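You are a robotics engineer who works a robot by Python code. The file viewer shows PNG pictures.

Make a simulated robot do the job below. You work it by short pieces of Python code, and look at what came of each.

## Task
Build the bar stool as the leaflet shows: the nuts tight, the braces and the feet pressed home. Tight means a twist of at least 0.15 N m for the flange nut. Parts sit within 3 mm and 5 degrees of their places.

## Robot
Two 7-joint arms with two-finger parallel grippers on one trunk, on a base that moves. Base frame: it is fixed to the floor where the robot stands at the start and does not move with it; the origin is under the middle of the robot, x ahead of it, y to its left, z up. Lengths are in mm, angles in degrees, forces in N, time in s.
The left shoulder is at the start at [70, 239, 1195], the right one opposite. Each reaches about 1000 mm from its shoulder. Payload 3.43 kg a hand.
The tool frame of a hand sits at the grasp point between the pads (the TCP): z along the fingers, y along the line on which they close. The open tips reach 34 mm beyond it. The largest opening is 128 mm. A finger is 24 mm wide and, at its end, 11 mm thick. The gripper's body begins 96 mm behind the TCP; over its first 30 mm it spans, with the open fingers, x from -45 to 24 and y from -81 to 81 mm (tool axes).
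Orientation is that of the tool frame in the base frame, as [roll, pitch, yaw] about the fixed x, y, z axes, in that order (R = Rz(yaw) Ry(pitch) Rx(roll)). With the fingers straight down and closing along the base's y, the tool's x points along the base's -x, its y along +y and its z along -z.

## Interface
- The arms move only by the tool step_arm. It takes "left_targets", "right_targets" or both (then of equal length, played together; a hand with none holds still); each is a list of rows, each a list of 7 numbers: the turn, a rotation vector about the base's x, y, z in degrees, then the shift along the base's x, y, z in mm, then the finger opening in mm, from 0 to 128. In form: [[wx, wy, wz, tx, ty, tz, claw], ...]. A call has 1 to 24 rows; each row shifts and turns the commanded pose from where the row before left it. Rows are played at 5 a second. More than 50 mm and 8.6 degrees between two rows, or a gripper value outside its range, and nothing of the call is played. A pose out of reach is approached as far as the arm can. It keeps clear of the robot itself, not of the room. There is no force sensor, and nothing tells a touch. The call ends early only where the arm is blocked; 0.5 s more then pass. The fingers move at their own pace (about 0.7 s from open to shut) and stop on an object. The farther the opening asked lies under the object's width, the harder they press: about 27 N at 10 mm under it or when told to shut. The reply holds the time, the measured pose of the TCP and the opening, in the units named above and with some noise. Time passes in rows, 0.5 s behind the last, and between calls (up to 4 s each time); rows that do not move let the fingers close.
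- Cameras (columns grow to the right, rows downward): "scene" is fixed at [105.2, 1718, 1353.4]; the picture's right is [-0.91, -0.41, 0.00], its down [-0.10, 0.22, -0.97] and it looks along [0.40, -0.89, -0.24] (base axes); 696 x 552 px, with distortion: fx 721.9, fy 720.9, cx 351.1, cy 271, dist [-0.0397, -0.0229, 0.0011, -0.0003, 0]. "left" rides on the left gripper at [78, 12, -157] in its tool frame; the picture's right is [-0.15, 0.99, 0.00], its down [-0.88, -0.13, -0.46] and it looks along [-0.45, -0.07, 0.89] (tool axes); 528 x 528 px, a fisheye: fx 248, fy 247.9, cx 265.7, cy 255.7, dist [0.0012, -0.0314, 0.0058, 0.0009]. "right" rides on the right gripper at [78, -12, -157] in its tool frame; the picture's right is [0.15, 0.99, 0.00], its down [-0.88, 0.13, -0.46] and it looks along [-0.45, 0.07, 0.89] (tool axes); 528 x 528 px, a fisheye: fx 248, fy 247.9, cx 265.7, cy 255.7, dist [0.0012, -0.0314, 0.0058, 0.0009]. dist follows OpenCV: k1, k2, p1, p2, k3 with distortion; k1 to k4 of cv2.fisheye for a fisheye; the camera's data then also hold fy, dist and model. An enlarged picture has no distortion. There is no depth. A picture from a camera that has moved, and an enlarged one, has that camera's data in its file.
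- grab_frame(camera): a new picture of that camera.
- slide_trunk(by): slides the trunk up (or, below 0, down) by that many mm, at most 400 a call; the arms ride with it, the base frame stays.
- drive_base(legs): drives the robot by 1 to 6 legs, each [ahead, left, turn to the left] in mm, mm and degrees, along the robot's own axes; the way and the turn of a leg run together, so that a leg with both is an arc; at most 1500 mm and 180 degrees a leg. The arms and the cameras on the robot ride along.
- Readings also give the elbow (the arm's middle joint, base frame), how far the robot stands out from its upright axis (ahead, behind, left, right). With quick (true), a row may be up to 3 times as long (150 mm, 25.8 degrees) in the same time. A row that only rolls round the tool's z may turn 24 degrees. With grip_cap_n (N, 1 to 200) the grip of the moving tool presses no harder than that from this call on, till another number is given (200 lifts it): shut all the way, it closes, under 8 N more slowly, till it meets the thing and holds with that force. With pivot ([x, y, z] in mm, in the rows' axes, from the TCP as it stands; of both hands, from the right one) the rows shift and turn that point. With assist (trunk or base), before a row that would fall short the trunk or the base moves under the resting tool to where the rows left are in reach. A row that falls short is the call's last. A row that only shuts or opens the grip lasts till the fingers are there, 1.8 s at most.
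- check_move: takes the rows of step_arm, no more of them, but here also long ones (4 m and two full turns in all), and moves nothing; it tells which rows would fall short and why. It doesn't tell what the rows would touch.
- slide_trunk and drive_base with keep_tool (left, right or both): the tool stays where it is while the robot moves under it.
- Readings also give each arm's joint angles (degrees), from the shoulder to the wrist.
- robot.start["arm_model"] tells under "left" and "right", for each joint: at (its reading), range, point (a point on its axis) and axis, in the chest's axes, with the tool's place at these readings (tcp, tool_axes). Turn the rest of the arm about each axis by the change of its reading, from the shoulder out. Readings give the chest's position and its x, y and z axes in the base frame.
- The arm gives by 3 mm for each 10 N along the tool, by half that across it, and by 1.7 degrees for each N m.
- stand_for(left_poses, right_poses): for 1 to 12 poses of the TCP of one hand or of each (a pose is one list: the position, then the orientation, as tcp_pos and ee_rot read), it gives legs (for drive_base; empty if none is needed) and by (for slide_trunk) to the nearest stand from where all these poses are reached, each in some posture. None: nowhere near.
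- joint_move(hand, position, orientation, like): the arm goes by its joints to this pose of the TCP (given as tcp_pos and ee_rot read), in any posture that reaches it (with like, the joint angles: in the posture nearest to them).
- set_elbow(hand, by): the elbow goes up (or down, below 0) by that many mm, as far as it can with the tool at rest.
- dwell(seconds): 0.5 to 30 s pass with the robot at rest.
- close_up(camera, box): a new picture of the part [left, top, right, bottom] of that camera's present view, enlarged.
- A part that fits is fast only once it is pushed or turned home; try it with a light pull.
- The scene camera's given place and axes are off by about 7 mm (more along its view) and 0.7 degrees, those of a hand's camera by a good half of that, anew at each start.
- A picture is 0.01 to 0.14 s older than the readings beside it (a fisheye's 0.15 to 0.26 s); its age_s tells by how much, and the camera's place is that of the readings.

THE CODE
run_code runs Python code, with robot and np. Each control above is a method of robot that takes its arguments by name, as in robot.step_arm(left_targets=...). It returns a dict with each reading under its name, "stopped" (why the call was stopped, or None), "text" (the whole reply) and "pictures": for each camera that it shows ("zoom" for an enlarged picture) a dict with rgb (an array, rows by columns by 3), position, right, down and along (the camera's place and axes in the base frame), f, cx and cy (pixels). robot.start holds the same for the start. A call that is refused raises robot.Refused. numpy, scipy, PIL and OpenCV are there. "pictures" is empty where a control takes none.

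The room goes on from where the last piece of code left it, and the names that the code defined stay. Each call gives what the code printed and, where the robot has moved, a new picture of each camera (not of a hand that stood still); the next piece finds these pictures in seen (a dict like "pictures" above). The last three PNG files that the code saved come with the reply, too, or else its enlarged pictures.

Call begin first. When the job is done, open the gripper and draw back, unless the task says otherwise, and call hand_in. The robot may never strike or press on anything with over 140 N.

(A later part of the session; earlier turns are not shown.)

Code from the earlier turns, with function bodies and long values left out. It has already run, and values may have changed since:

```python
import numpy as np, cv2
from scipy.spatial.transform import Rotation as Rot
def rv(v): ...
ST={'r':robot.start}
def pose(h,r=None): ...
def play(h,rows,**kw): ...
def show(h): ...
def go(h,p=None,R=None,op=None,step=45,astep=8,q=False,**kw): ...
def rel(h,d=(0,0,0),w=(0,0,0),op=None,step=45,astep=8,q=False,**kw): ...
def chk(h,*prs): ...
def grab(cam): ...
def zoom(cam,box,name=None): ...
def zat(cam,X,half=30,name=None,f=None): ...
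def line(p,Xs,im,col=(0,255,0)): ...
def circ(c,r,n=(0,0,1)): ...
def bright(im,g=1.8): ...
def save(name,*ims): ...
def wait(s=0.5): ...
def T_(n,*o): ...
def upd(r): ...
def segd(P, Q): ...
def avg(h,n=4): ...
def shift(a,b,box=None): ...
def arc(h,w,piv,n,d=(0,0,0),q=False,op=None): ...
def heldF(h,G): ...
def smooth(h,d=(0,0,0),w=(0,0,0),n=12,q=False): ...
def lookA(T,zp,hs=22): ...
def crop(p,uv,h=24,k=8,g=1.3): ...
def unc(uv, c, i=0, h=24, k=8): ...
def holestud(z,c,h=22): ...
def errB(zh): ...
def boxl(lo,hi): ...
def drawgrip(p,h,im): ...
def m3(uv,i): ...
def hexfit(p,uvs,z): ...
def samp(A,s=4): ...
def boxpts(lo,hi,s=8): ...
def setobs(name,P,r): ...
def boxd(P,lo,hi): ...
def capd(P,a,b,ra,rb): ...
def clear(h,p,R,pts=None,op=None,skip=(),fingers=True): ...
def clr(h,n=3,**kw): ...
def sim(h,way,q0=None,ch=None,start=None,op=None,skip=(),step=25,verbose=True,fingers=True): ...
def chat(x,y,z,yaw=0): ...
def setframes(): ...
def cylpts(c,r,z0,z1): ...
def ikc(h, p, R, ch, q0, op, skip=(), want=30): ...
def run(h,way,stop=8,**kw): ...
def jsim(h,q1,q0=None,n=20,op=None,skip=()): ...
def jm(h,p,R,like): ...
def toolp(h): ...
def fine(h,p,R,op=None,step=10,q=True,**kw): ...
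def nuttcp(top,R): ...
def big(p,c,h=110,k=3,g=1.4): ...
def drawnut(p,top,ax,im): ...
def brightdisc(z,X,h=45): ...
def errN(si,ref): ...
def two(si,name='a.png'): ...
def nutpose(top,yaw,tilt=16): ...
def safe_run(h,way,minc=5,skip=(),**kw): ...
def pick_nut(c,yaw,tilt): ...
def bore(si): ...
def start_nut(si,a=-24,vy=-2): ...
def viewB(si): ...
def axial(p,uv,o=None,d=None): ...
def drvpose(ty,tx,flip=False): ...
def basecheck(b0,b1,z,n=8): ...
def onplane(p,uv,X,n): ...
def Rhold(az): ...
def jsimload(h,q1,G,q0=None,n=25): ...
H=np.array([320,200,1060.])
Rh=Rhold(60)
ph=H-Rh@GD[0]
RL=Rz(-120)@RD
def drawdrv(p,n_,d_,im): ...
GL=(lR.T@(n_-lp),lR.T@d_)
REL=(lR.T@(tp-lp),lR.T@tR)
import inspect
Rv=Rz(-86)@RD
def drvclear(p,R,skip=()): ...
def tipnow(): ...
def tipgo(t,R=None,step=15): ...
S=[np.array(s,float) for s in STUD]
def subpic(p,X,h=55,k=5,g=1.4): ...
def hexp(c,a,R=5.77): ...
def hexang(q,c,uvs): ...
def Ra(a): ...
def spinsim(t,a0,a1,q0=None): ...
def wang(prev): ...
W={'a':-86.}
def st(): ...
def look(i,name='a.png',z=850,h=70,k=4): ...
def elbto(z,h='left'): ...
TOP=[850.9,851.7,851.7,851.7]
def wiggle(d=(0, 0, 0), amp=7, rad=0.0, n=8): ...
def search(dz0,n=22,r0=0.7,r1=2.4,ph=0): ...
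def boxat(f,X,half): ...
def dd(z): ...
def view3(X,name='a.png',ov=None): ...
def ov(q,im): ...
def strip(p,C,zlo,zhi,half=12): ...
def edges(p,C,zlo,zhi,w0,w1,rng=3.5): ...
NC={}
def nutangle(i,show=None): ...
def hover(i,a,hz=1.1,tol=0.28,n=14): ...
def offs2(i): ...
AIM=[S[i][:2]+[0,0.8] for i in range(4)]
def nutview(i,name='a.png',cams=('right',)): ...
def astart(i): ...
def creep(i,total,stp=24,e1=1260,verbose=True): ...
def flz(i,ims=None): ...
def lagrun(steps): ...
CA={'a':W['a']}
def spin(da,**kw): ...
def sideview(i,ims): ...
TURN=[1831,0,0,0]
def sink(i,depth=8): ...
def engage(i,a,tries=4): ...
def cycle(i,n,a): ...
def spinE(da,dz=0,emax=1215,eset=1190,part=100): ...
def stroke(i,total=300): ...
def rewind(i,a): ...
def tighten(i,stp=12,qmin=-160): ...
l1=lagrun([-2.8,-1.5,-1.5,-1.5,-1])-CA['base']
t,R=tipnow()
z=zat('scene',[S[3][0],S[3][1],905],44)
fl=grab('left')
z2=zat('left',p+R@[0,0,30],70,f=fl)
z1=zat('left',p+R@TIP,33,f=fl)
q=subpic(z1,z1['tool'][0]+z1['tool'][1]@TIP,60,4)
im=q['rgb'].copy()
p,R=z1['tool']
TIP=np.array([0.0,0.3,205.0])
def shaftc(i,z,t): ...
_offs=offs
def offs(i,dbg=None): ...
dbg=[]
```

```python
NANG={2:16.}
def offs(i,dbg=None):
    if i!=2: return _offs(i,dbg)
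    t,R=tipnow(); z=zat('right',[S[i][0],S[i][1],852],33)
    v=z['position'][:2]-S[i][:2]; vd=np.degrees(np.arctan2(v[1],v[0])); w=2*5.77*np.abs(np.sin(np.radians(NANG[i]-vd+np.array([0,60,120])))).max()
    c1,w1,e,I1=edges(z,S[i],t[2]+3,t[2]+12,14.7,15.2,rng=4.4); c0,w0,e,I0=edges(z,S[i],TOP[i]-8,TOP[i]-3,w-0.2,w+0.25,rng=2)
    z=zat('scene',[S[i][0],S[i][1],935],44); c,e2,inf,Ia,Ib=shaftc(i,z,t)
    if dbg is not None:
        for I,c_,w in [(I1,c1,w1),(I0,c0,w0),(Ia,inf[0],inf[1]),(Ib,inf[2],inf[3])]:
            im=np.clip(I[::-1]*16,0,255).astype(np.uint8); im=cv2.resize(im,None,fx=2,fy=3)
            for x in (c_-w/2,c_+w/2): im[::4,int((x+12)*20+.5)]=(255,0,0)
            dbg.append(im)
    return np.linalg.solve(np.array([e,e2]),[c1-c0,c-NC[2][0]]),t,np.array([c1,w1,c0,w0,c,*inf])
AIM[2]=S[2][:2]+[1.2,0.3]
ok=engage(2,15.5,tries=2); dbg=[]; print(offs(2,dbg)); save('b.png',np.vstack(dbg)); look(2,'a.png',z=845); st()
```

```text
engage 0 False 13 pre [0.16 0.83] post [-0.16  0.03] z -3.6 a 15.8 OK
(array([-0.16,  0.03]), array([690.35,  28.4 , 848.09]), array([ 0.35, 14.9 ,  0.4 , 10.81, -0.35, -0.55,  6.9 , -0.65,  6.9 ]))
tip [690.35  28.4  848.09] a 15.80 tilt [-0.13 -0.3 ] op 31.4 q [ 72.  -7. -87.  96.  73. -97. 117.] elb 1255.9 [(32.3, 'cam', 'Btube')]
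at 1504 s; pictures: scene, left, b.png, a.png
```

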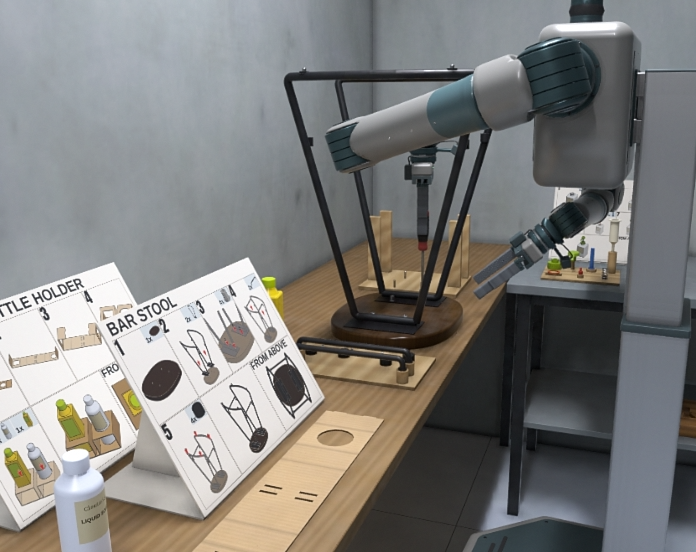

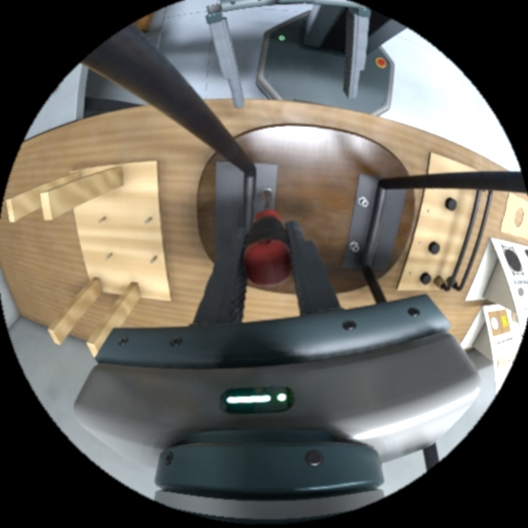

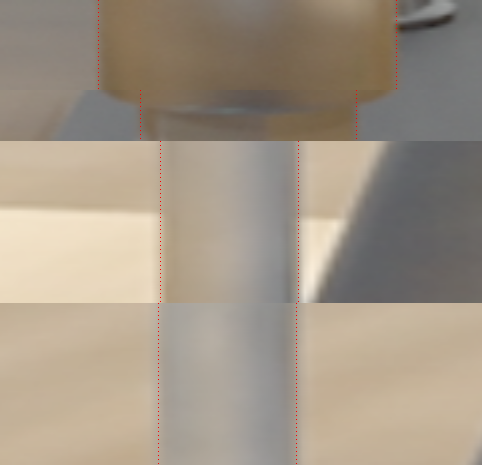

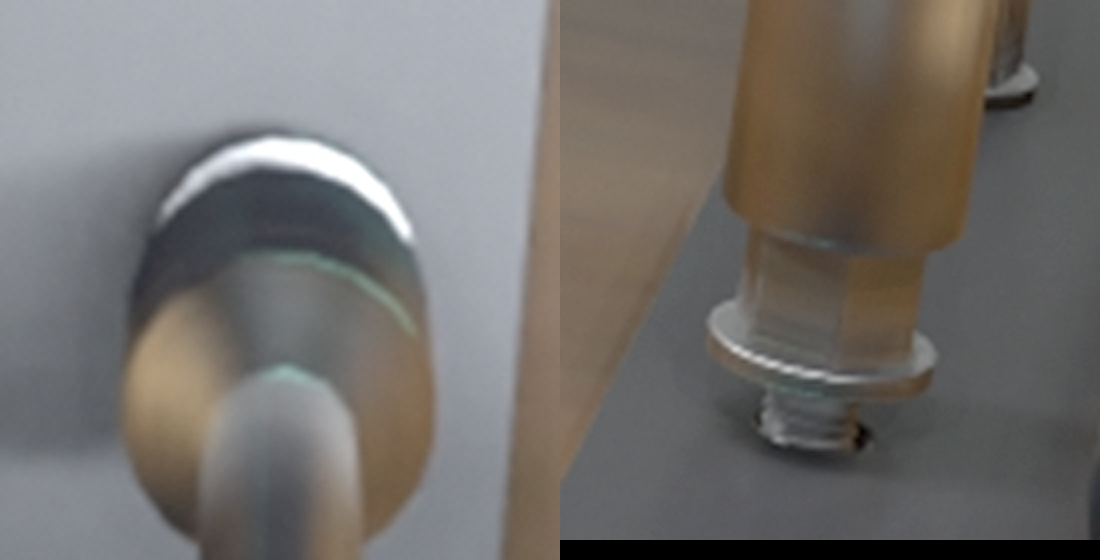

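```python
NC[2]=(-0.4,); NANG[2]=58.5
ok=cycle(2,3,58); ims=[]; sideview(2,ims); save('a.png',*ims); print(TOP, TURN)
```

```text
stroke 260 lag [0.3, 0.2, 0.2] tip [688.52  27.4  842.85] a -244.00 tilt [0.41 0.11] op 31.4 q [  75.   -7.  -90.   96.   74.  -93. -141.] elb 1275.8 [(39.8, 'body', 'Btube')]
 nut [59.9 22.  10.7]
 engage 0 True 7 pre [0.24 0.03] post [-0.02 -0.36] z -4.0 a 58.3 OK
stroke 562 lag [-0.1, -0.0, -0.1, -0.0] tip [688.21  28.53 841.9 ] a -243.70 tilt [-0.3  -0.59] op 31.4 q [  74.   -6.  -89.   96.   74.  -94. -142.] elb 1267.2 [(46.0, 'body', 'Btube')]
 nut [ 0.4 22.5 10.7]
 engage 0 True 6 pre [-0.19  0.07] post [-0.25 -0.29] z -3.8 a 58.3 OK
stroke 864 lag [0.1, 0.0, 0.1, -0.0] tip [689.02  28.7  842.98] a -243.60 tilt [-0.14  0.73] op 31.4 q [  74.   -8.  -90.   94.   75.  -94. -142.] elb 1268.9 [(42.9, 'body', 'Btube')]
 nut [ 0.4 22.5 10.9]
 engage 0 True 11 pre [0.13 0.07] post [0.23 0.18] z -5.0 a 58.3 OK
[ 0.57  0.15 -4.97]
[847.0, 847.0, 849.3000000000002, 847.0] [1831, 1827, 864, 1839]
at 1623 s; pictures: scene, left, a.png
```

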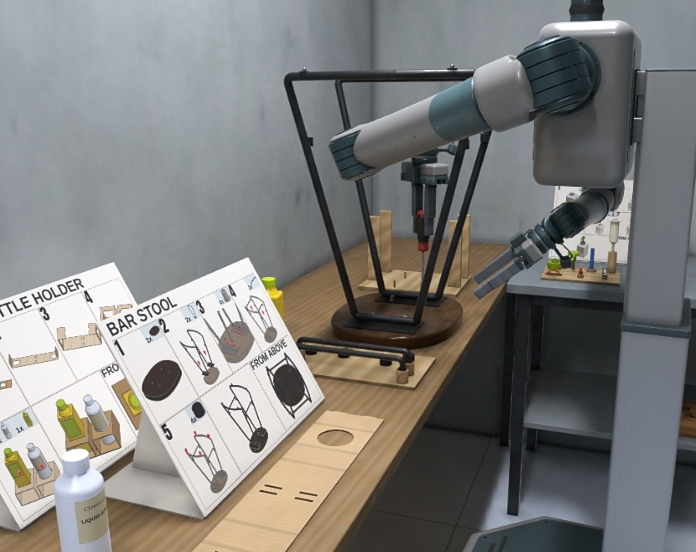

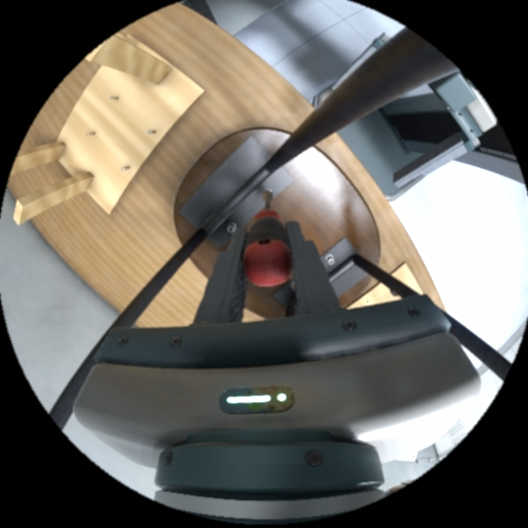

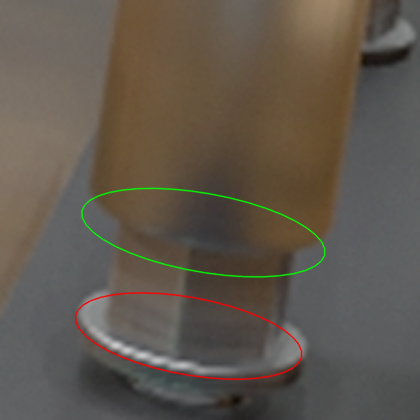

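```python
ok=cycle(2,2,58.5)
if ok and sink(2):
    stroke(2,round(W['a']-(58.5-242))); rewind(2,58.5); print(nutangle(2)); ok=engage(2,58.5)
ims=[]; sideview(2,ims); save('a.png',*ims); print(TOP, TURN)
```

```text
stroke 1166 lag [0.0, -0.1, -0.1, 0.1] tip [689.03  28.87 841.53] a -243.60 tilt [0.09 0.29] op 31.4 q [  75.   -7.  -91.   95.   75.  -93. -141.] elb 1278.2 [(42.0, 'body', 'Btube')]
 nut [59.9 22.  10.7]
 engage 0 True 5 pre [ 0.   -0.25] post [0.12 0.12] z -3.9 a 58.4 OK
stroke 1468 lag [0.0, 0.0, 0.0, -0.1] tip [689.62  27.42 839.55] a -243.70 tilt [-0.43 -0.15] op 31.4 q [  74.   -7.  -90.   94.   74.  -93. -142.] elb 1271.6 [(46.1, 'body', 'Btube')]
 nut [ 0.9 23.  10.8]
 engage 0 True 6 pre [-0.09  0.09] post [-0.38 -0.15] z -4.7 a 58.4 OK
stroke 1710 lag [-0.0, 0.0, 0.1] tip [689.39  28.37 840.06] a -183.50 tilt [ 0.31 -0.79] op 31.4 q [ 75.  -6. -91.  97.  75. -92. -81.] elb 1277.7 [(52.1, 'bump', 'Btube')]
(np.float64(59.85802702986828), np.float64(22.0), np.float64(10.699999999999998))
 engage 0 True 1 pre [-0.09  0.24] post [-0.1   0.04] z -3.5 a 58.7 OK
[ 1.2  -0.81 -3.52]
[847.0, 847.0, 846.9500000000003, 847.0] [1831, 1827, 1710, 1839]
at 1731 s; pictures: scene, a.png
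```

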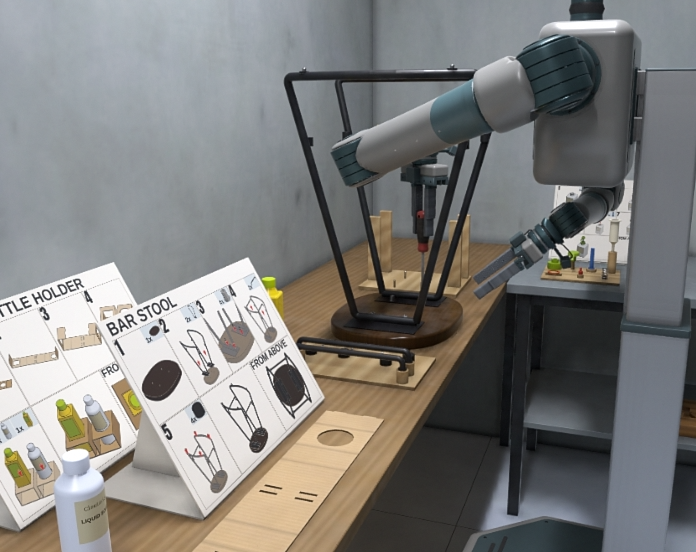

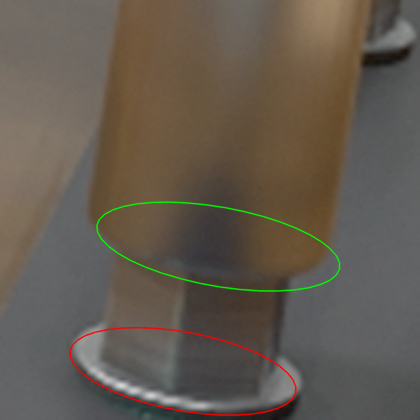

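```python
print(sink(2,8.5)); elbto(1190); CA['a']=W['a']
b=lagrun([0.5,-0.5]*4); base=np.mean(np.r_[0,b]); CA['base']=base; print('base',b,base); LG=[]
while TURN[2]<1880:
    if ST['r']['left_elbow'][2]>1262: elbto(1210)
    spin(-3); CA['a']-=3; TURN[2]+=3; LG.append((TURN[2],W['a']-CA['a']-base))
    if len(LG)>6 and np.mean([l for _,l in LG[-6:]])>0.62: break
LG=np.array(LG)
for k in range(0,len(LG),4): print(LG[k:k+4,0].mean(),np.round(LG[k:k+4,1],1),'%.2f'%LG[k:k+4,1].mean())
st()
```

```text
True
base [-0.1  0.1 -0.3  0.  -0.2  0.  -0.2 -0.1] -0.08840407391308878
1717.5 [0.1 0.1 0.1 0.1] 0.09
1729.5 [ 0.2  0.2  0.2 -0. ] 0.14
1741.5 [ 0.1  0.1 -0.1  0.2] 0.06
1753.5 [-0.1  0.1  0.1  0.2] 0.06
1765.5 [ 0.2 -0.1 -0.4  0.1] -0.06
1777.5 [0.2 0.3 0.2 0.1] 0.19
1789.5 [-0.   0.1  0.4  0.2] 0.16
1801.5 [ 0.2 -0.   0.3  0.2] 0.16
1813.5 [-0.   0.3  0.3 -0. ] 0.14
1825.5 [0.6 0.2 0.3 0.3] 0.34
1837.5 [0.4 0.5 0.4 0.4] 0.41
1849.5 [0.1 0.4 0.2 0.6] 0.31
1861.5 [0.4 0.2 0.6 0.8] 0.49
1873.5 [0.7 0.7 0.5 0.6] 0.61
tip [688.22  27.56 835.53] a -108.80 tilt [0.13 0.39] op 31.2 q [ 70.  -8. -87.  95.  70. -98.  -8.] elb 1247.7 [(45.6, 'bump', 'Btube')]
at 1779 s; pictures: scene, left
```

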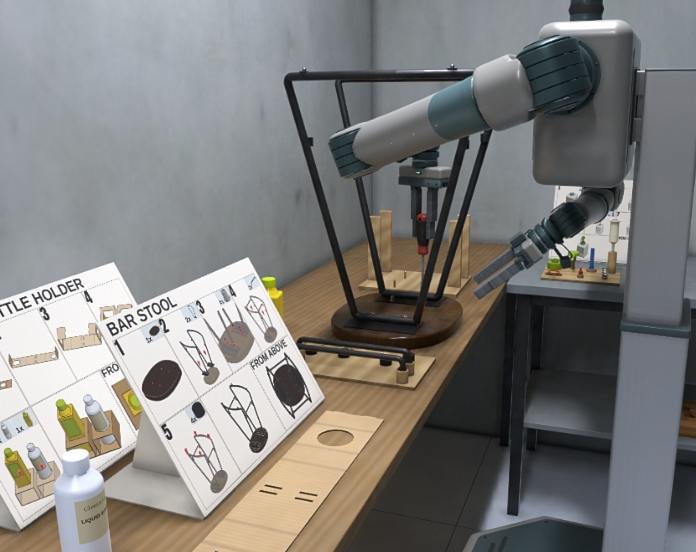

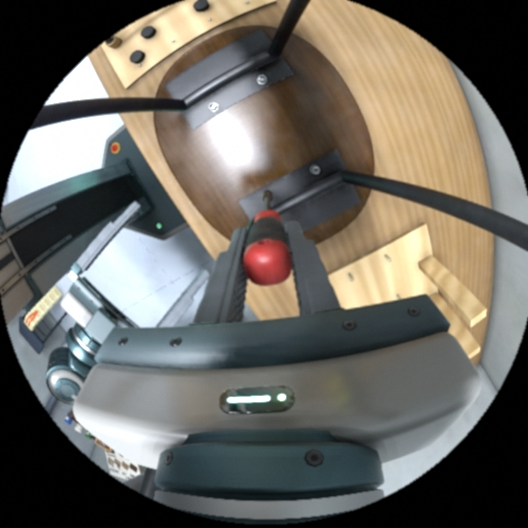

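```python
ims=[]; sideview(2,ims); rel('left',(0,0,3),q=True); wait(0.5); sideview(2,ims)
l1=lagrun([-1.2]*8)-CA['base']; TURN[2]+=10; print('loaded',l1,l1.mean(),ST['r']['left_opening'])
l2=lagrun([1.5,0.6,0.6,-0.6,0.6,-0.6])-CA['base']; print('off',l2,l2.mean()); st(); save('a.png',*ims)
```

```text
[ -0.7   -0.32 -11.42]
[ -0.41  -0.23 -11.35]
loaded [0.69 0.59 0.79 0.69 0.59 0.49 0.49 0.89] 0.6511658739654563 31.2
off [-0.31 -0.41 -0.41 -0.11 -0.21  0.09] -0.22824804888955286
tip [687.93  28.32 841.05] a -116.80 tilt [0.09 0.22] op 31.3 q [ 71.  -8. -87.  95.  71. -97. -16.] elb 1253.1 [(49.1, 'bump', 'Btube')]
at 1788 s; pictures: scene, left, a.png
```

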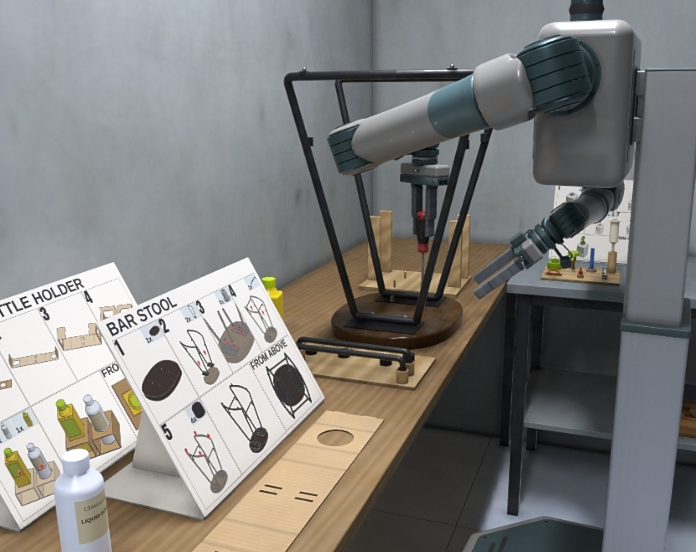

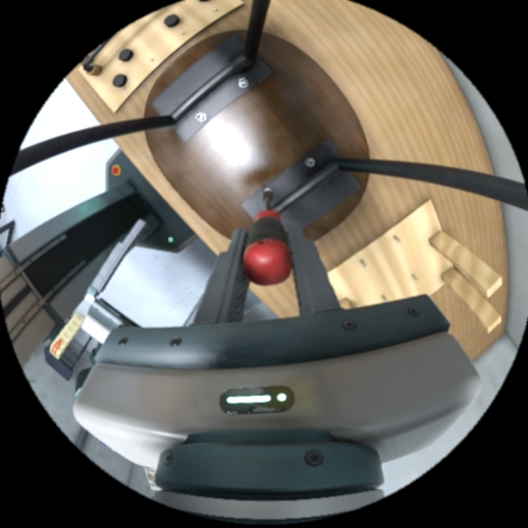

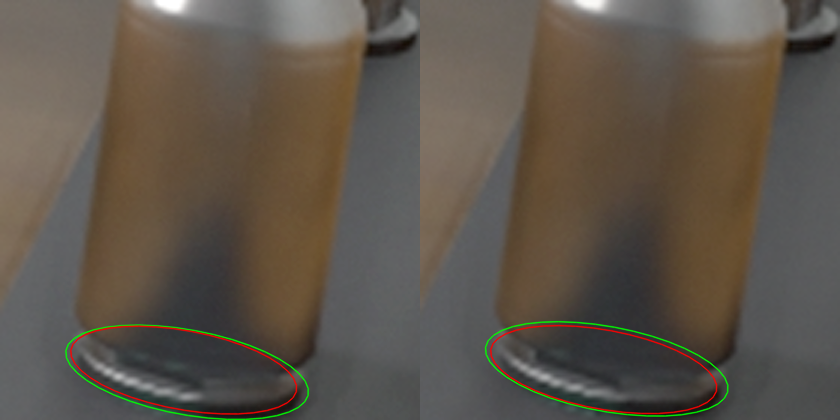

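```python
elbto(1200); rel('left',(0,0,28),step=5,q=True); wait(0.5); st(); spin(-86-W['a']); elbto(1200); st()
ims=[]
for i in range(4): flz(i,ims)
save('a.png',*ims)
wOut=[([716,170,1075],Rv),([716,245,1073],Rv),([716,262,1058],Rv),([712,350,1055],Rv),([700,385,1075],Rv),([656.7,469.2,1127.5],Rv)]
sim('left',wOut);
p0=pose('left')[0]
for p,R in wOut:
    p=np.array(p,float); print(p,min(drvclear(p0+(p-p0)*s,R) for s in np.linspace(0,1,20))); p0=p
```

```text
tip [686.05  28.22 869.29] a -116.90 tilt [-0.48  0.1 ] op 31.3 q [ 74.  -8. -86.  96.  75. -98. -15.] elb 1275.9 [(51.2, 'elbow', 'Atube')]
tip [685.47  27.87 868.83] a -86.40 tilt [-0.46  0.15] op 31.3 q [  63.  -10.  -74.   96.   64. -111.   10.] elb 1205.4 [(45.1, 'body', 'Btube')]
[ 716.  170. 1075.] err 0.0 (68.2, 'body', 'Btube') q [  62.    9.  -70.  112.   67. -112.    7.] elb [ 702.  488. 1196.]
[ 716.  245. 1073.] err 0.0 (50.6, 'wrist', 'Atube') q [  60.   19.  -68.  119.   69. -112.    4.] elb [ 686.  562. 1195.]
[ 716.  262. 1058.] err 0.0 (55.0, 'wrist', 'Atube') q [  59.   22.  -69.  120.   68. -110.    2.] elb [ 676.  581. 1189.]
[ 712.  350. 1055.] err 0.0 (47.1, 'wrist', 'Atube') q [  57.   35.  -66.  126.   70. -108.   -4.] elb [ 638.  667. 1199.]
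[ 700.  385. 1075.] err 0.0 (56.0, 'wrist', 'Atube') q [  57.   40.  -64.  130.   73. -108.   -4.] elb [ 622.  700. 1215.]
[ 656.7  469.2 1127.5] err 0.0 (63.1, 'wrist', 'Atube') q [  59.   54.  -57.  139.   84. -108.   -7.] elb [ 565.  779. 1264.]
[ 716.  170. 1075.] [(np.float64(16.5), 'n2'), (np.float64(27.3), 'Bbase')]
[ 716.  245. 1073.] [(np.float64(14.5), 'Abase'), (np.float64(37.1), 'seat')]
[ 716.  262. 1058.] [(np.float64(21.0), 'seat'), (np.float64(37.3), 'Abase')]
[ 712.  350. 1055.] [(np.float64(20.2), 'seat'), (np.float64(51.2), 'table')]
[ 700.  385. 1075.] [(np.float64(43.9), 'brace0'), (np.float64(56.5), 'foot2')]
[ 656.7  469.2 1127.5] [(np.float64(33.5), 'brace0'), (np.float64(65.2), 'brace1')]
at 1794 s; pictures: scene, left, a.png
```

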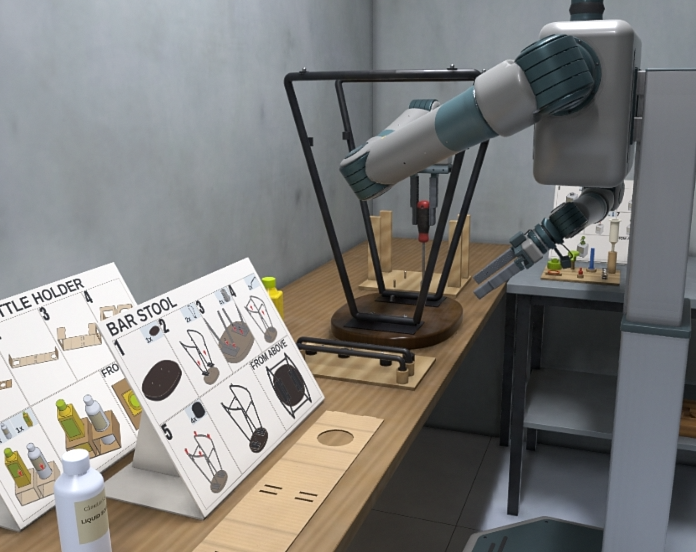

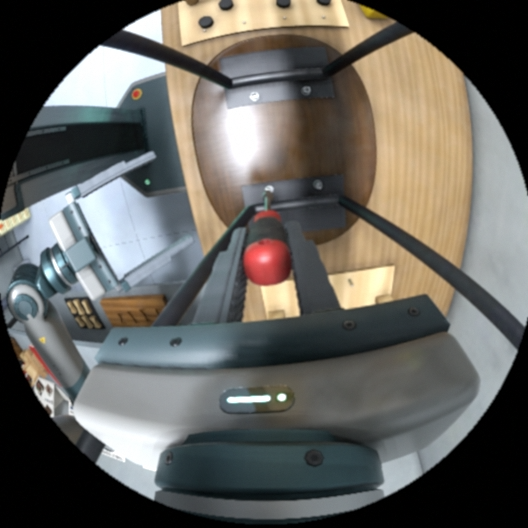

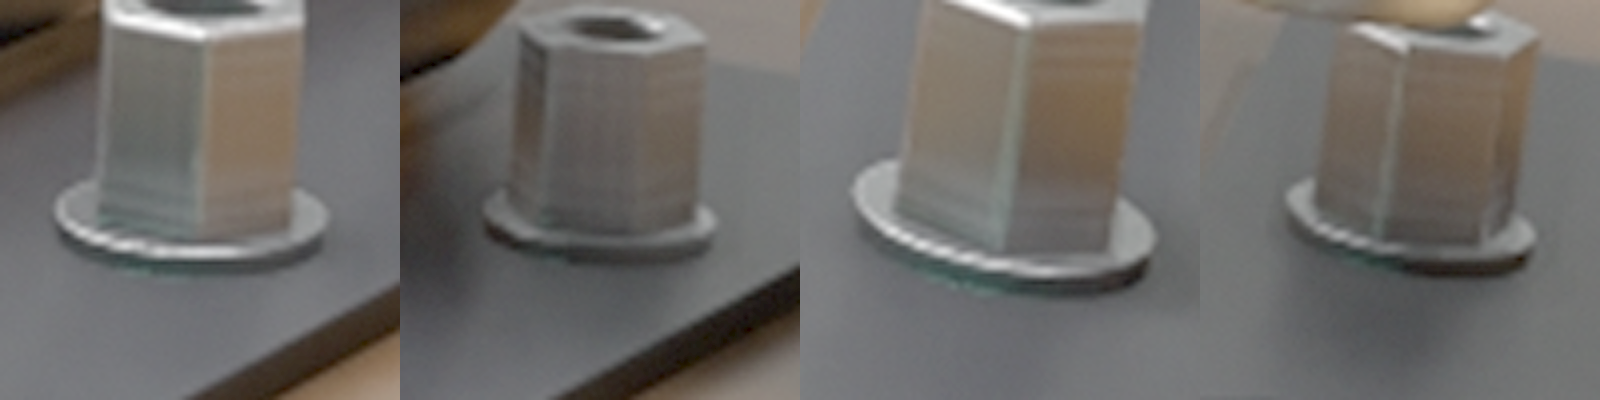

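```python
ok=run('left',[([700,100,1075],Rv)]+wOut,step=30); wait(0.5); show('left'); show('right'); print(ST['r']['text'])
```

```text
at [ 699.8   99.  1076.1] q [  70.    2.  -80.  106.   72. -103.   14.] elb [ 724.  432. 1246.] [(67.1, 'fore', 'Atube'), (106.4, 'body', 'Btube')]
at [ 716.8  171.1 1075.6] q [  73.   12.  -82.  112.   75. -100.   12.] elb [ 727.  507. 1263.] [(48.7, 'fore', 'Atube'), (85.2, 'body', 'Atube')]
at [ 716.6  244.9 1073.1] q [ 72.  22. -82. 119.  76. -99.   9.] elb [ 711.  578. 1266.] [(43.1, 'fore', 'Atube'), (51.2, 'wrist', 'Atube')]
at [ 714.4  260.2 1056.7] q [ 70.  24. -83. 120.  74. -98.   8.] elb [ 703.  599. 1256.] [(57.1, 'fore', 'Atube'), (57.3, 'wrist', 'Atube')]
at [ 715.3  348.9 1054.6] q [ 70.  37. -82. 126.  74. -96.   1.] elb [ 662.  684. 1268.] [(54.4, 'wrist', 'Atube'), (62.4, 'fore', 'Atube')]
at [ 698.3  388.  1073.9] q [ 71.  43. -80. 130.  77. -96.  -0.] elb [ 640.  718. 1282.] [(59.7, 'wrist', 'Atube'), (67.7, 'fore', 'Atube')]
at [ 656.5  467.8 1129.2] q [ 75.  57. -76. 140.  86. -97.  -4.] elb [ 572.  794. 1326.] [(106.6, 'wrist', 'Atube'), (114.6, 'fore', 'Atube')]
left [ 656.6  467.5 1129.1] [-179.9    0.    93.8] op 31.3 q [ 74.8  56.8 -75.6 139.9  85.9 -97.3  -4.3] elb [ 578.2  796.2 1327.3] t 1804.8
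right [520.5  39.6 915.2] [-179.9   50.5 -164.6] op 128.1 q [ -5.2  51.9 -78.3 142.4 -44.2 -72.9  74.8] elb [ 297.1 -344.9 1096.6] t 1804.8
clock: 1804.8
left_tcp_pos: [656.6, 467.5, 1129.1]
left_ee_rot: [-179.9, 0.0, 93.8]
left_opening: 31.3
left_joint angles: [74.8, 56.8, -75.6, 139.9, 85.9, -97.3, -4.3]
left_elbow: [578.2, 796.2, 1327.3]
right_tcp_pos: [520.5, 39.6, 915.2]
right_ee_rot: [-179.9, 50.5, -164.6]
right_opening: 128.1
right_joint angles: [-5.2, 51.9, -78.3, 142.4, -44.2, -72.9, 74.8]
right_elbow: [297.1, -344.9, 1096.6]
trunk travel left (down, up): [-867.0, 73.0]
robot x, y, heading: [250.6, 213.7, -0.1]
stands out: [473.0, 299.0, 656.0, 632.0]
chest position: [250.6, 214.8, 1386.3]
chest axes: [[1.0, -0.0031, -0.0021], [0.0031, 1.0, -0.0002], [0.0021, 0.0002, 1.0]]
at 1805 s; pictures: scene, left
```

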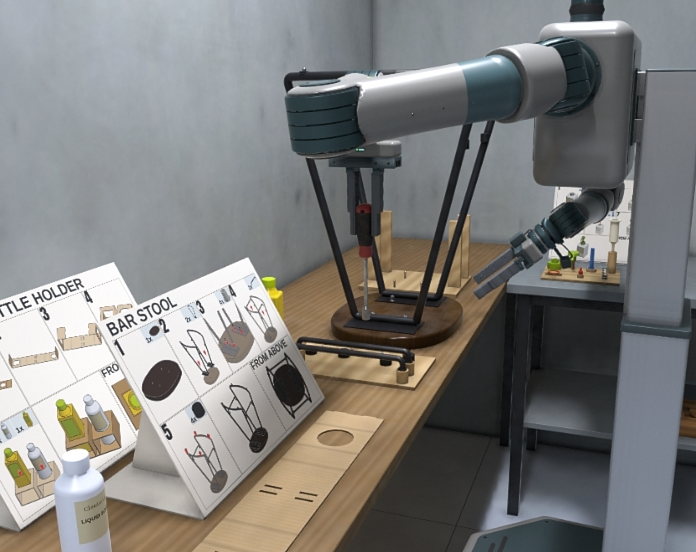

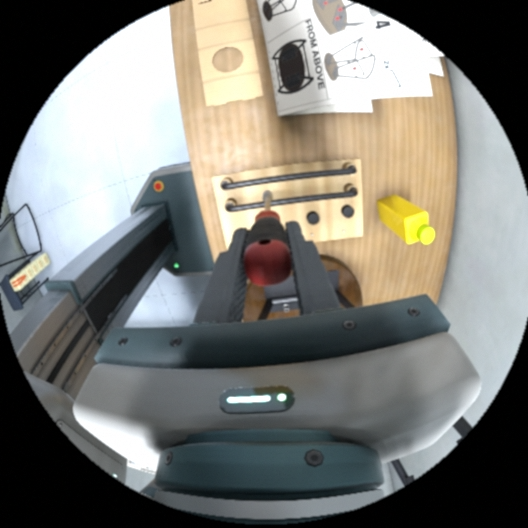

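```python
fl=grab('left')
z1=zoom('left',[205,140,375,250]); z2=zoom('scene',[100,255,330,520]); z3=zoom('scene',[285,325,445,400])
save('a.png',bright(z1['rgb'],1.2)); save('b.png',z2); save('c.png',bright(z3['rgb'],1.4))
```

```text
at 1805 s; pictures: a.png, b.png, c.png
```

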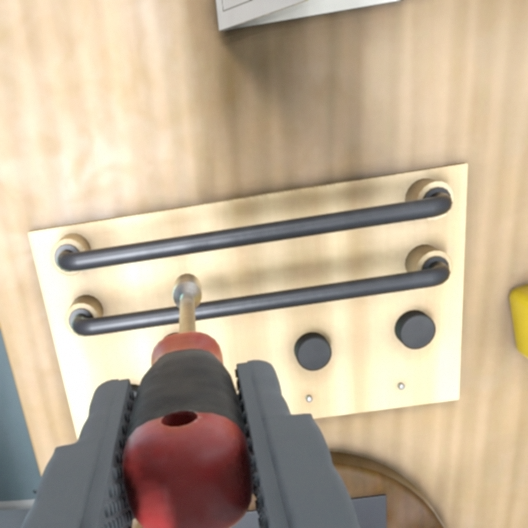

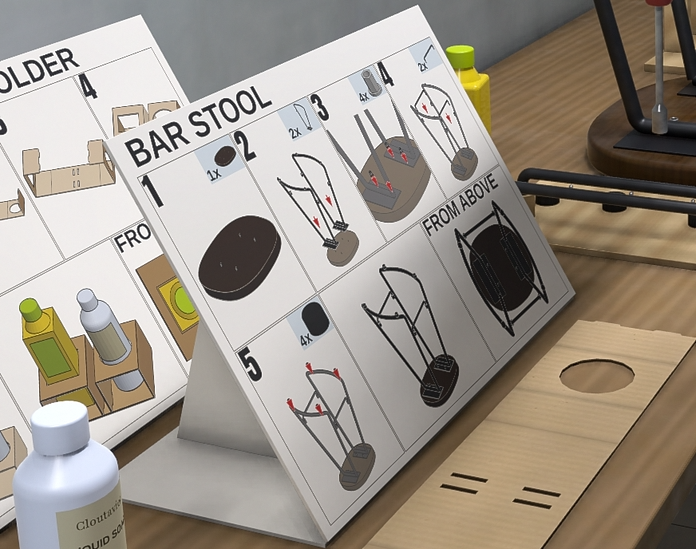

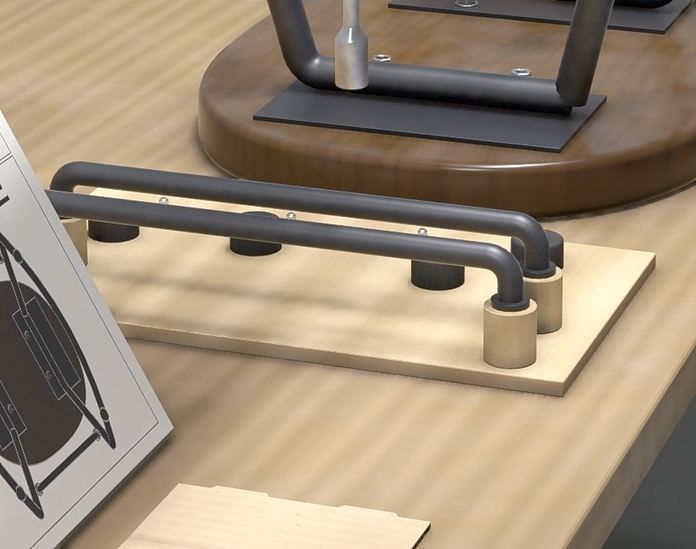

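```python
for k in ['GD','REL','H','Rh','ph','RL','pD','RDv','pPick','RPick','neck','dv','GL']:
    print(k,globals().get(k))
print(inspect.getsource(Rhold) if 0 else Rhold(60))
import inspect
r=upd(robot.drive_base(legs=[[-366,5,0]])); print(r['robot x, y, heading']); 
r=upd(robot.slide_trunk(by=float(1433-r['chest position'][2]))); show('left'); show('right'); print(r['chest position'])
```

```text
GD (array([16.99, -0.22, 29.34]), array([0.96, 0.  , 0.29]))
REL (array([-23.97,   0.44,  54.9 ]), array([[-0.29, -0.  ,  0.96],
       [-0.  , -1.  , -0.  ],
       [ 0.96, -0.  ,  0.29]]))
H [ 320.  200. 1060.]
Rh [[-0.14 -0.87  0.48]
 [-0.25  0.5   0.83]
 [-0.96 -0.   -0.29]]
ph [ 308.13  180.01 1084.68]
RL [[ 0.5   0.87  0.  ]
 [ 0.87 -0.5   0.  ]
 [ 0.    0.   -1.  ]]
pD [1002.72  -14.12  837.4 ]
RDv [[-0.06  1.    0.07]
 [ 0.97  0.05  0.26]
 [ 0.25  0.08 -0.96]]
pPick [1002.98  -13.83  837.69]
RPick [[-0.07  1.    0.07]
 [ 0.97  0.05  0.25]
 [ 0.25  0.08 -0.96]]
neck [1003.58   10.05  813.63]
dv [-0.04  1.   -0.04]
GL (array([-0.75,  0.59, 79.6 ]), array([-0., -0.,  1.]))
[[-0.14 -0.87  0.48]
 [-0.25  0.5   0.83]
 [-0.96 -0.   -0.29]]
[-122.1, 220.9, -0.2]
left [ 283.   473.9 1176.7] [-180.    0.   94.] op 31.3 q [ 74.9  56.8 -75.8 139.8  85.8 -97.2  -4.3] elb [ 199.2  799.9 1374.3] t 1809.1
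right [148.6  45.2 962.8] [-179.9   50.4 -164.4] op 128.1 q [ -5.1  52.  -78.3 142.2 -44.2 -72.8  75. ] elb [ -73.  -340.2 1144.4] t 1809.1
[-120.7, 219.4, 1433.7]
at 1809 s; pictures: scene, right, left
```

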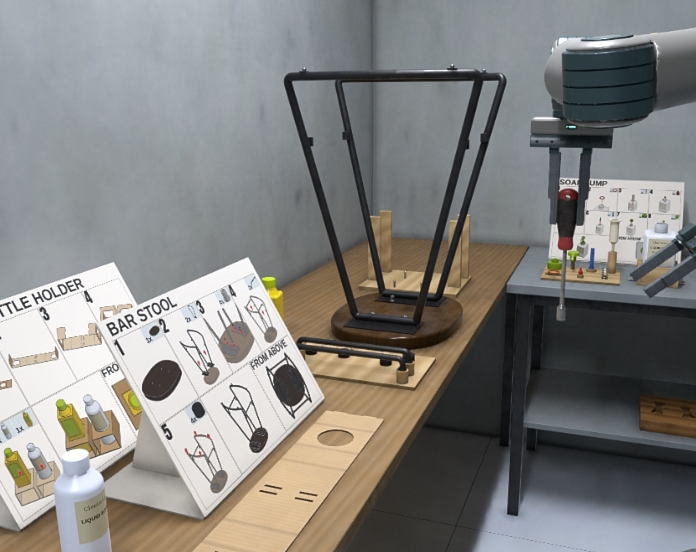

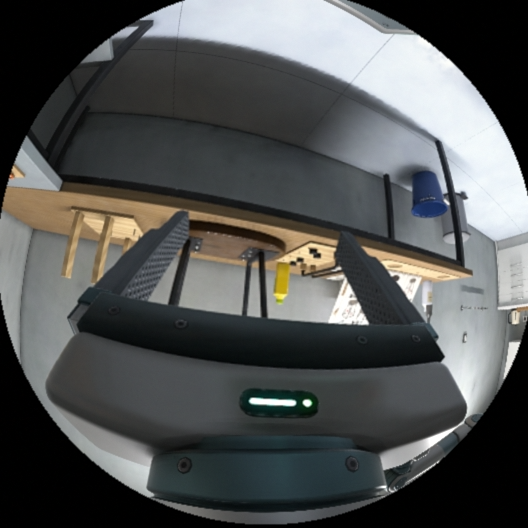

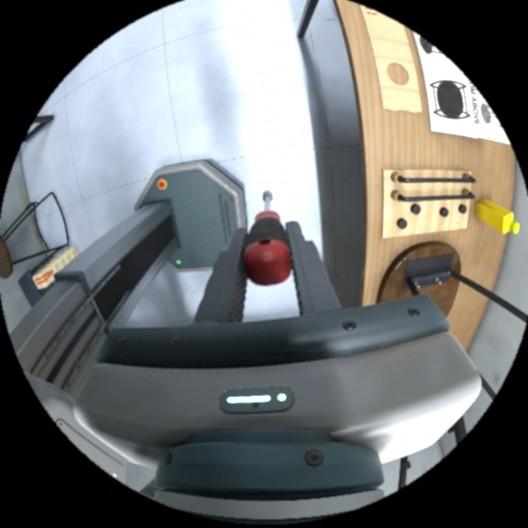

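```python
u60=np.array([np.cos(np.radians(60)),np.sin(np.radians(60)),0])
ppre=ph-u60*130
q,w=sim('right',[([200,30,1040],rv(Rot.from_matrix(Rh@pose('right')[1].T).as_rotvec(degrees=True)*0.5)@pose('right')[1]),(ppre,Rh),(ph,Rh)])
pL=H+[0,0,79.6]
q,w=sim('left',[(pL,RL)])
chk('right',(ppre,Rh)); chk('left',(pL,RL));
```

```text
[ 200.   30. 1040.] err 3.5 (155.3, 'elbow', 'sidestuff') q [  7.  70. -78. 144. -44. -40.  82.] elb [ -25. -415. 1262.]
[ 243.13   67.42 1084.68] err 0.0 (160.7, 'elbow', 'sidestuff') q [ 14.  71. -67. 137. -49.  -9.  89.] elb [  -2. -416. 1272.]
[ 308.13  180.01 1084.68] err 0.0 (134.9, 'elbow', 'sidestuff') q [ 42.  53. -91. 133. -25. -25.  72.] elb [ 138. -342. 1221.]
[ 320.   200.  1139.6] err 0.0 (114.7, 'cam', 'Atube') q [ 76.  15. -84. 118.  79. -98. -18.] elb [ 356.  534. 1334.]
every row is in reach
every row is in reach
at 1809 s; pictures: scene
```

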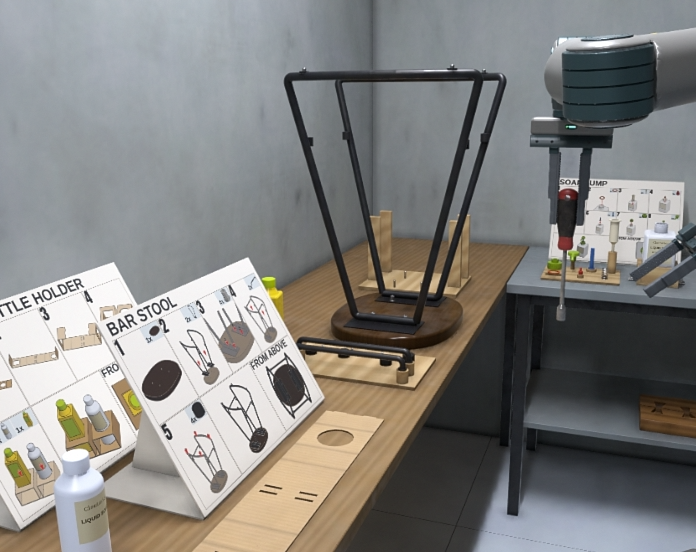

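```python
Rm=rv(Rot.from_matrix(Rh@pose('right')[1].T).as_rotvec(degrees=True)*0.5)@pose('right')[1]
ppre=ph-u60*105
ok=safe_run('right',[([230,45,1010],Rm),(ppre,Rh)],op=70)
ok=ok and safe_run('left',[(pL+[0,40,0],RL)]); ok=ok and run('left',[(pL,RL)]); wait(0.5); show('left'); show('right')
pl,Rl=toolp('left'); z=zat('scene',pl+Rl@[0,0,90],60); zr=zat('right',pl+Rl@[0,0,90],130)
n_=pl+Rl@GL[0]; d_=Rl@GL[1]
save('a.png',drawdrv(z,n_,d_,bright(z['rgb'],1.3)),drawdrv(zr,n_,d_,bright(zr['rgb'],1.3)))
```

```text
[ 230.   45. 1010.] err 0.0 (144.5, 'elbow', 'sidestuff') q [  9.  65. -75. 139. -38. -39.  78.] elb [ -12. -397. 1228.]
[ 255.63   89.08 1084.68] err 0.0 (144.6, 'elbow', 'sidestuff') q [ 21.  68. -74. 137. -37. -12.  78.] elb [  24. -406. 1258.]
at [ 230.3   43.3 1012.8] q [  8.  65. -74. 139. -40. -39.  79.] elb [ -16. -398. 1232.] [(145.4, 'elbow', 'sidestuff'), (157.4, 'upper', 'sidestuff')]
at [ 254.1   87.8 1082.8] q [ 19.  68. -72. 137. -38. -11.  78.] elb [  16. -404. 1257.] [(144.1, 'elbow', 'sidestuff'), (156.1, 'upper', 'sidestuff')]
[ 320.   240.  1139.6] err 0.0 (123.7, 'wrist', 'Atube') q [ 75.  20. -84. 122.  79. -98. -20.] elb [ 346.  575. 1334.]
at [ 318.4  239.9 1140. ] q [ 75.  20. -83. 123.  79. -99. -19.] elb [ 348.  575. 1332.] [(125.7, 'wrist', 'Atube'), (127.8, 'body', 'Atube')]
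at [ 318.2  203.5 1139. ] q [ 75.  15. -84. 119.  78. -99. -18.] elb [ 358.  536. 1331.] [(116.9, 'cam', 'Atube'), (126.7, 'fore', 'Atube')]
left [ 318.2  201.  1139. ] [-179.8    0.1   59.9] op 31.3 q [ 75.1  14.5 -83.5 118.8  78.4 -99.  -17.7] elb [ 355.9  535.  1331.4] t 1816.0
right [ 254.8   86.3 1082.8] [-179.7   73.5 -119.7] op 69.9 q [ 18.9  68.  -71.6 136.9 -38.3 -11.1  78. ] elb [  16.6 -406.6 1259.5] t 1816.0
at 1816 s; pictures: scene, right, left, a.png
```

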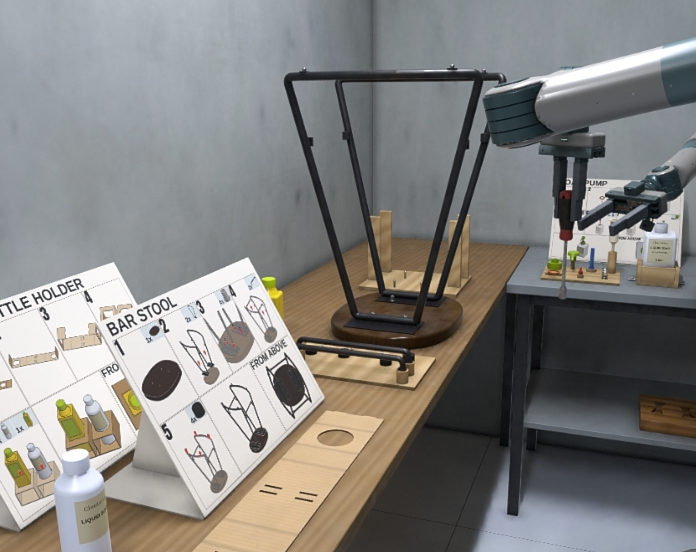

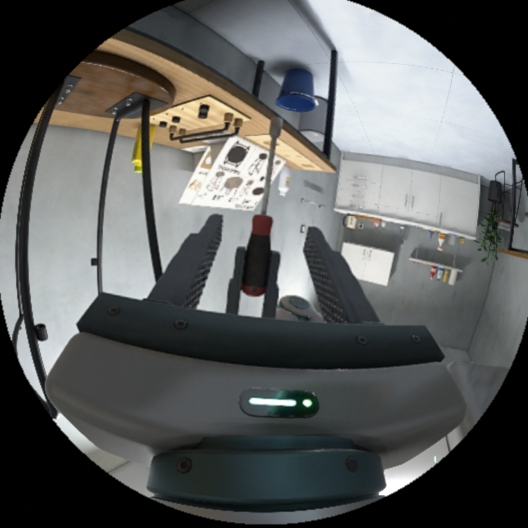

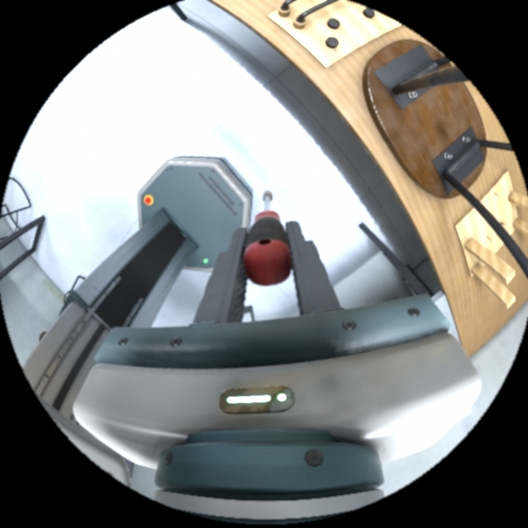

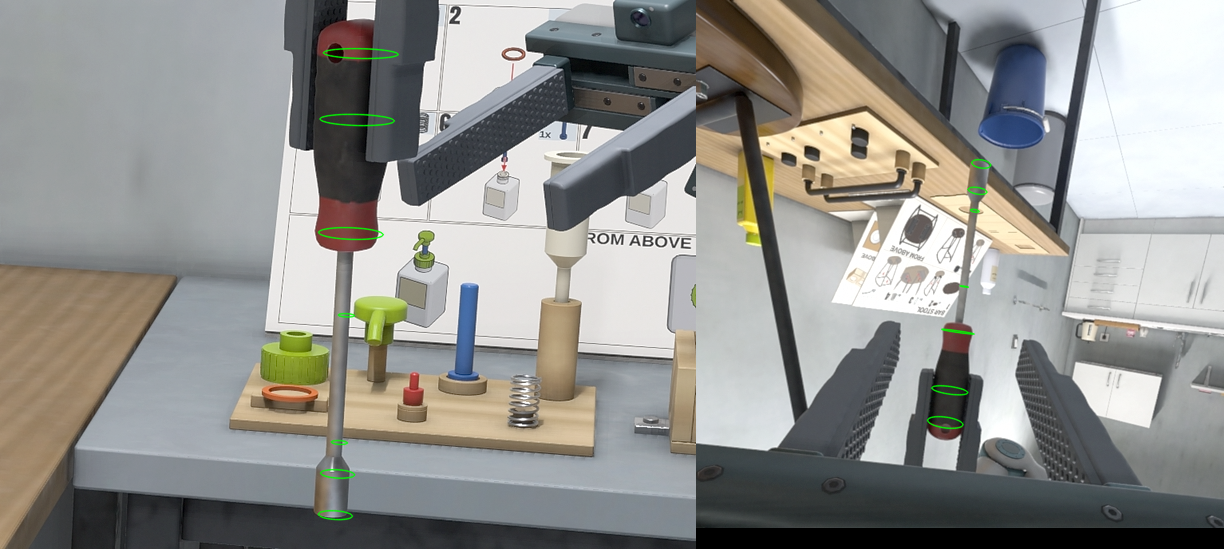

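```python
pl,Rl=toolp('left'); pr=pl+Rl@REL[0]; Rr=Rl@REL[1]
go('right',pr-u60*40,Rr,step=25); wait(0.5); fine('right',pr,Rr,step=10,q=False); show('right')
z=zat('scene',pl+Rl@[0,0,60],60); zr=zat('right',pl+Rl@[0,0,70],110); save('a.png',bright(z['rgb'],1.4),bright(zr['rgb'],1.4))
```

```text
right [ 288.4  147.4 1085.5] [-179.8   73.  -119.6] op 69.9 q [ 36.1  58.6 -86.6 135.5 -26.4 -21.2  70.3] elb [  96.7 -367.6 1234.8] t 1817.9
fine err [-0.97 -0.35  0.55] [ 0.2   0.09 -0.15]
right [ 305.8  179.  1084.6] [ 178.7   73.3 -121.6] op 69.9 q [ 39.1  52.9 -88.  133.5 -22.5 -25.   68.4] elb [ 125.9 -341.8 1213.3] t 1820.3
at 1820 s; pictures: scene, right, a.png
```

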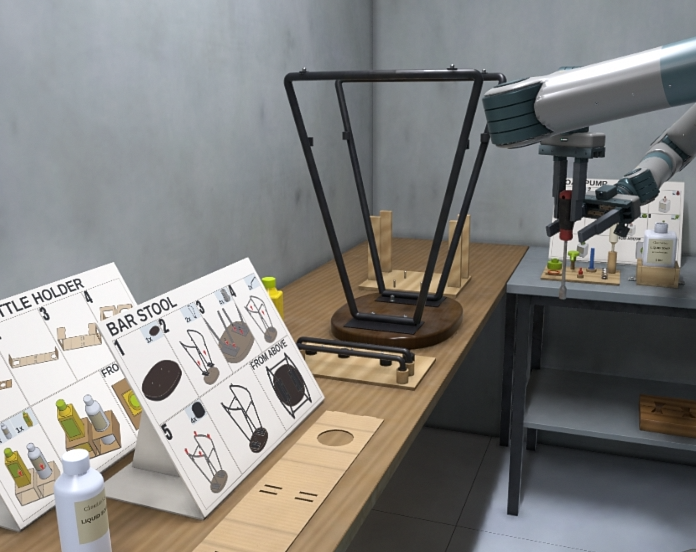

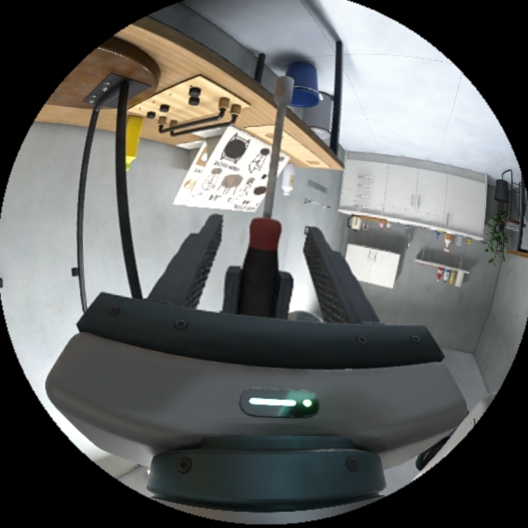

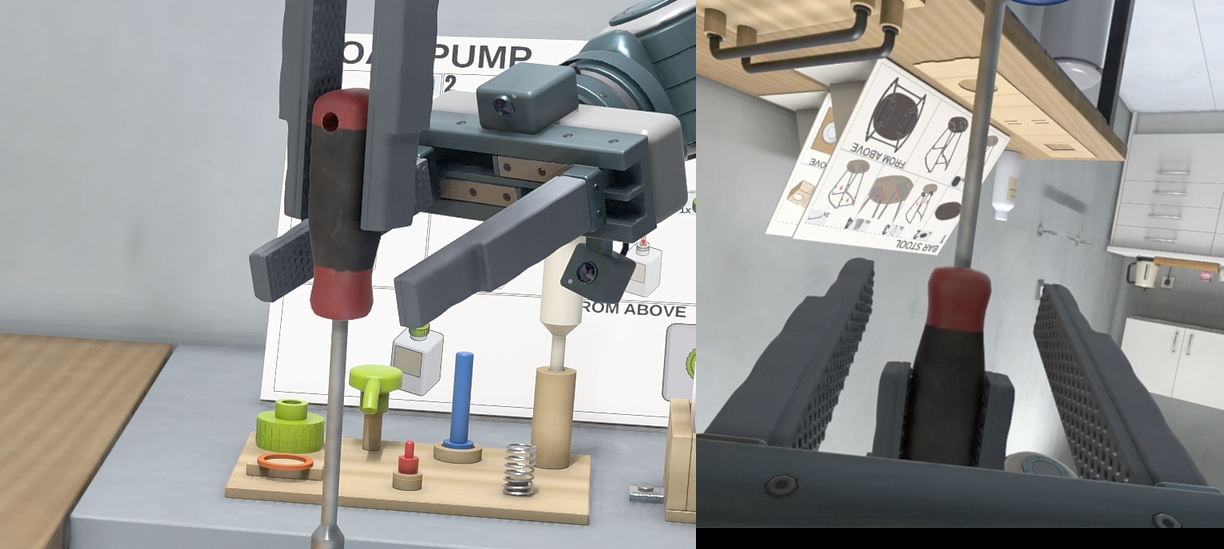

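```python
play('right',[[0,0,0,0,0,0,40.]]); play('right',[[0,0,0,0,0,0,0.]]); wait(1.0); show('right'); show('left')
z=zat('scene',pl+Rl@[0,0,60],60); zr=zat('right',pl+Rl@[0,0,70],110); save('a.png',bright(z['rgb'],1.4),bright(zr['rgb'],1.4))
```

```text
right [ 305.1  178.4 1084.2] [ 178.5   73.2 -121.8] op 25.6 q [ 39.1  53.  -87.9 133.5 -22.5 -24.8  68.5] elb [ 124.3 -342.9 1215.1] t 1822.5
left [ 318.5  201.  1139.2] [-179.9    0.1   59.9] op 31.3 q [ 75.1  14.4 -83.5 118.8  78.4 -99.1 -17.5] elb [ 355.9  535.  1331.4] t 1822.5
at 1823 s; pictures: scene, right, a.png
```

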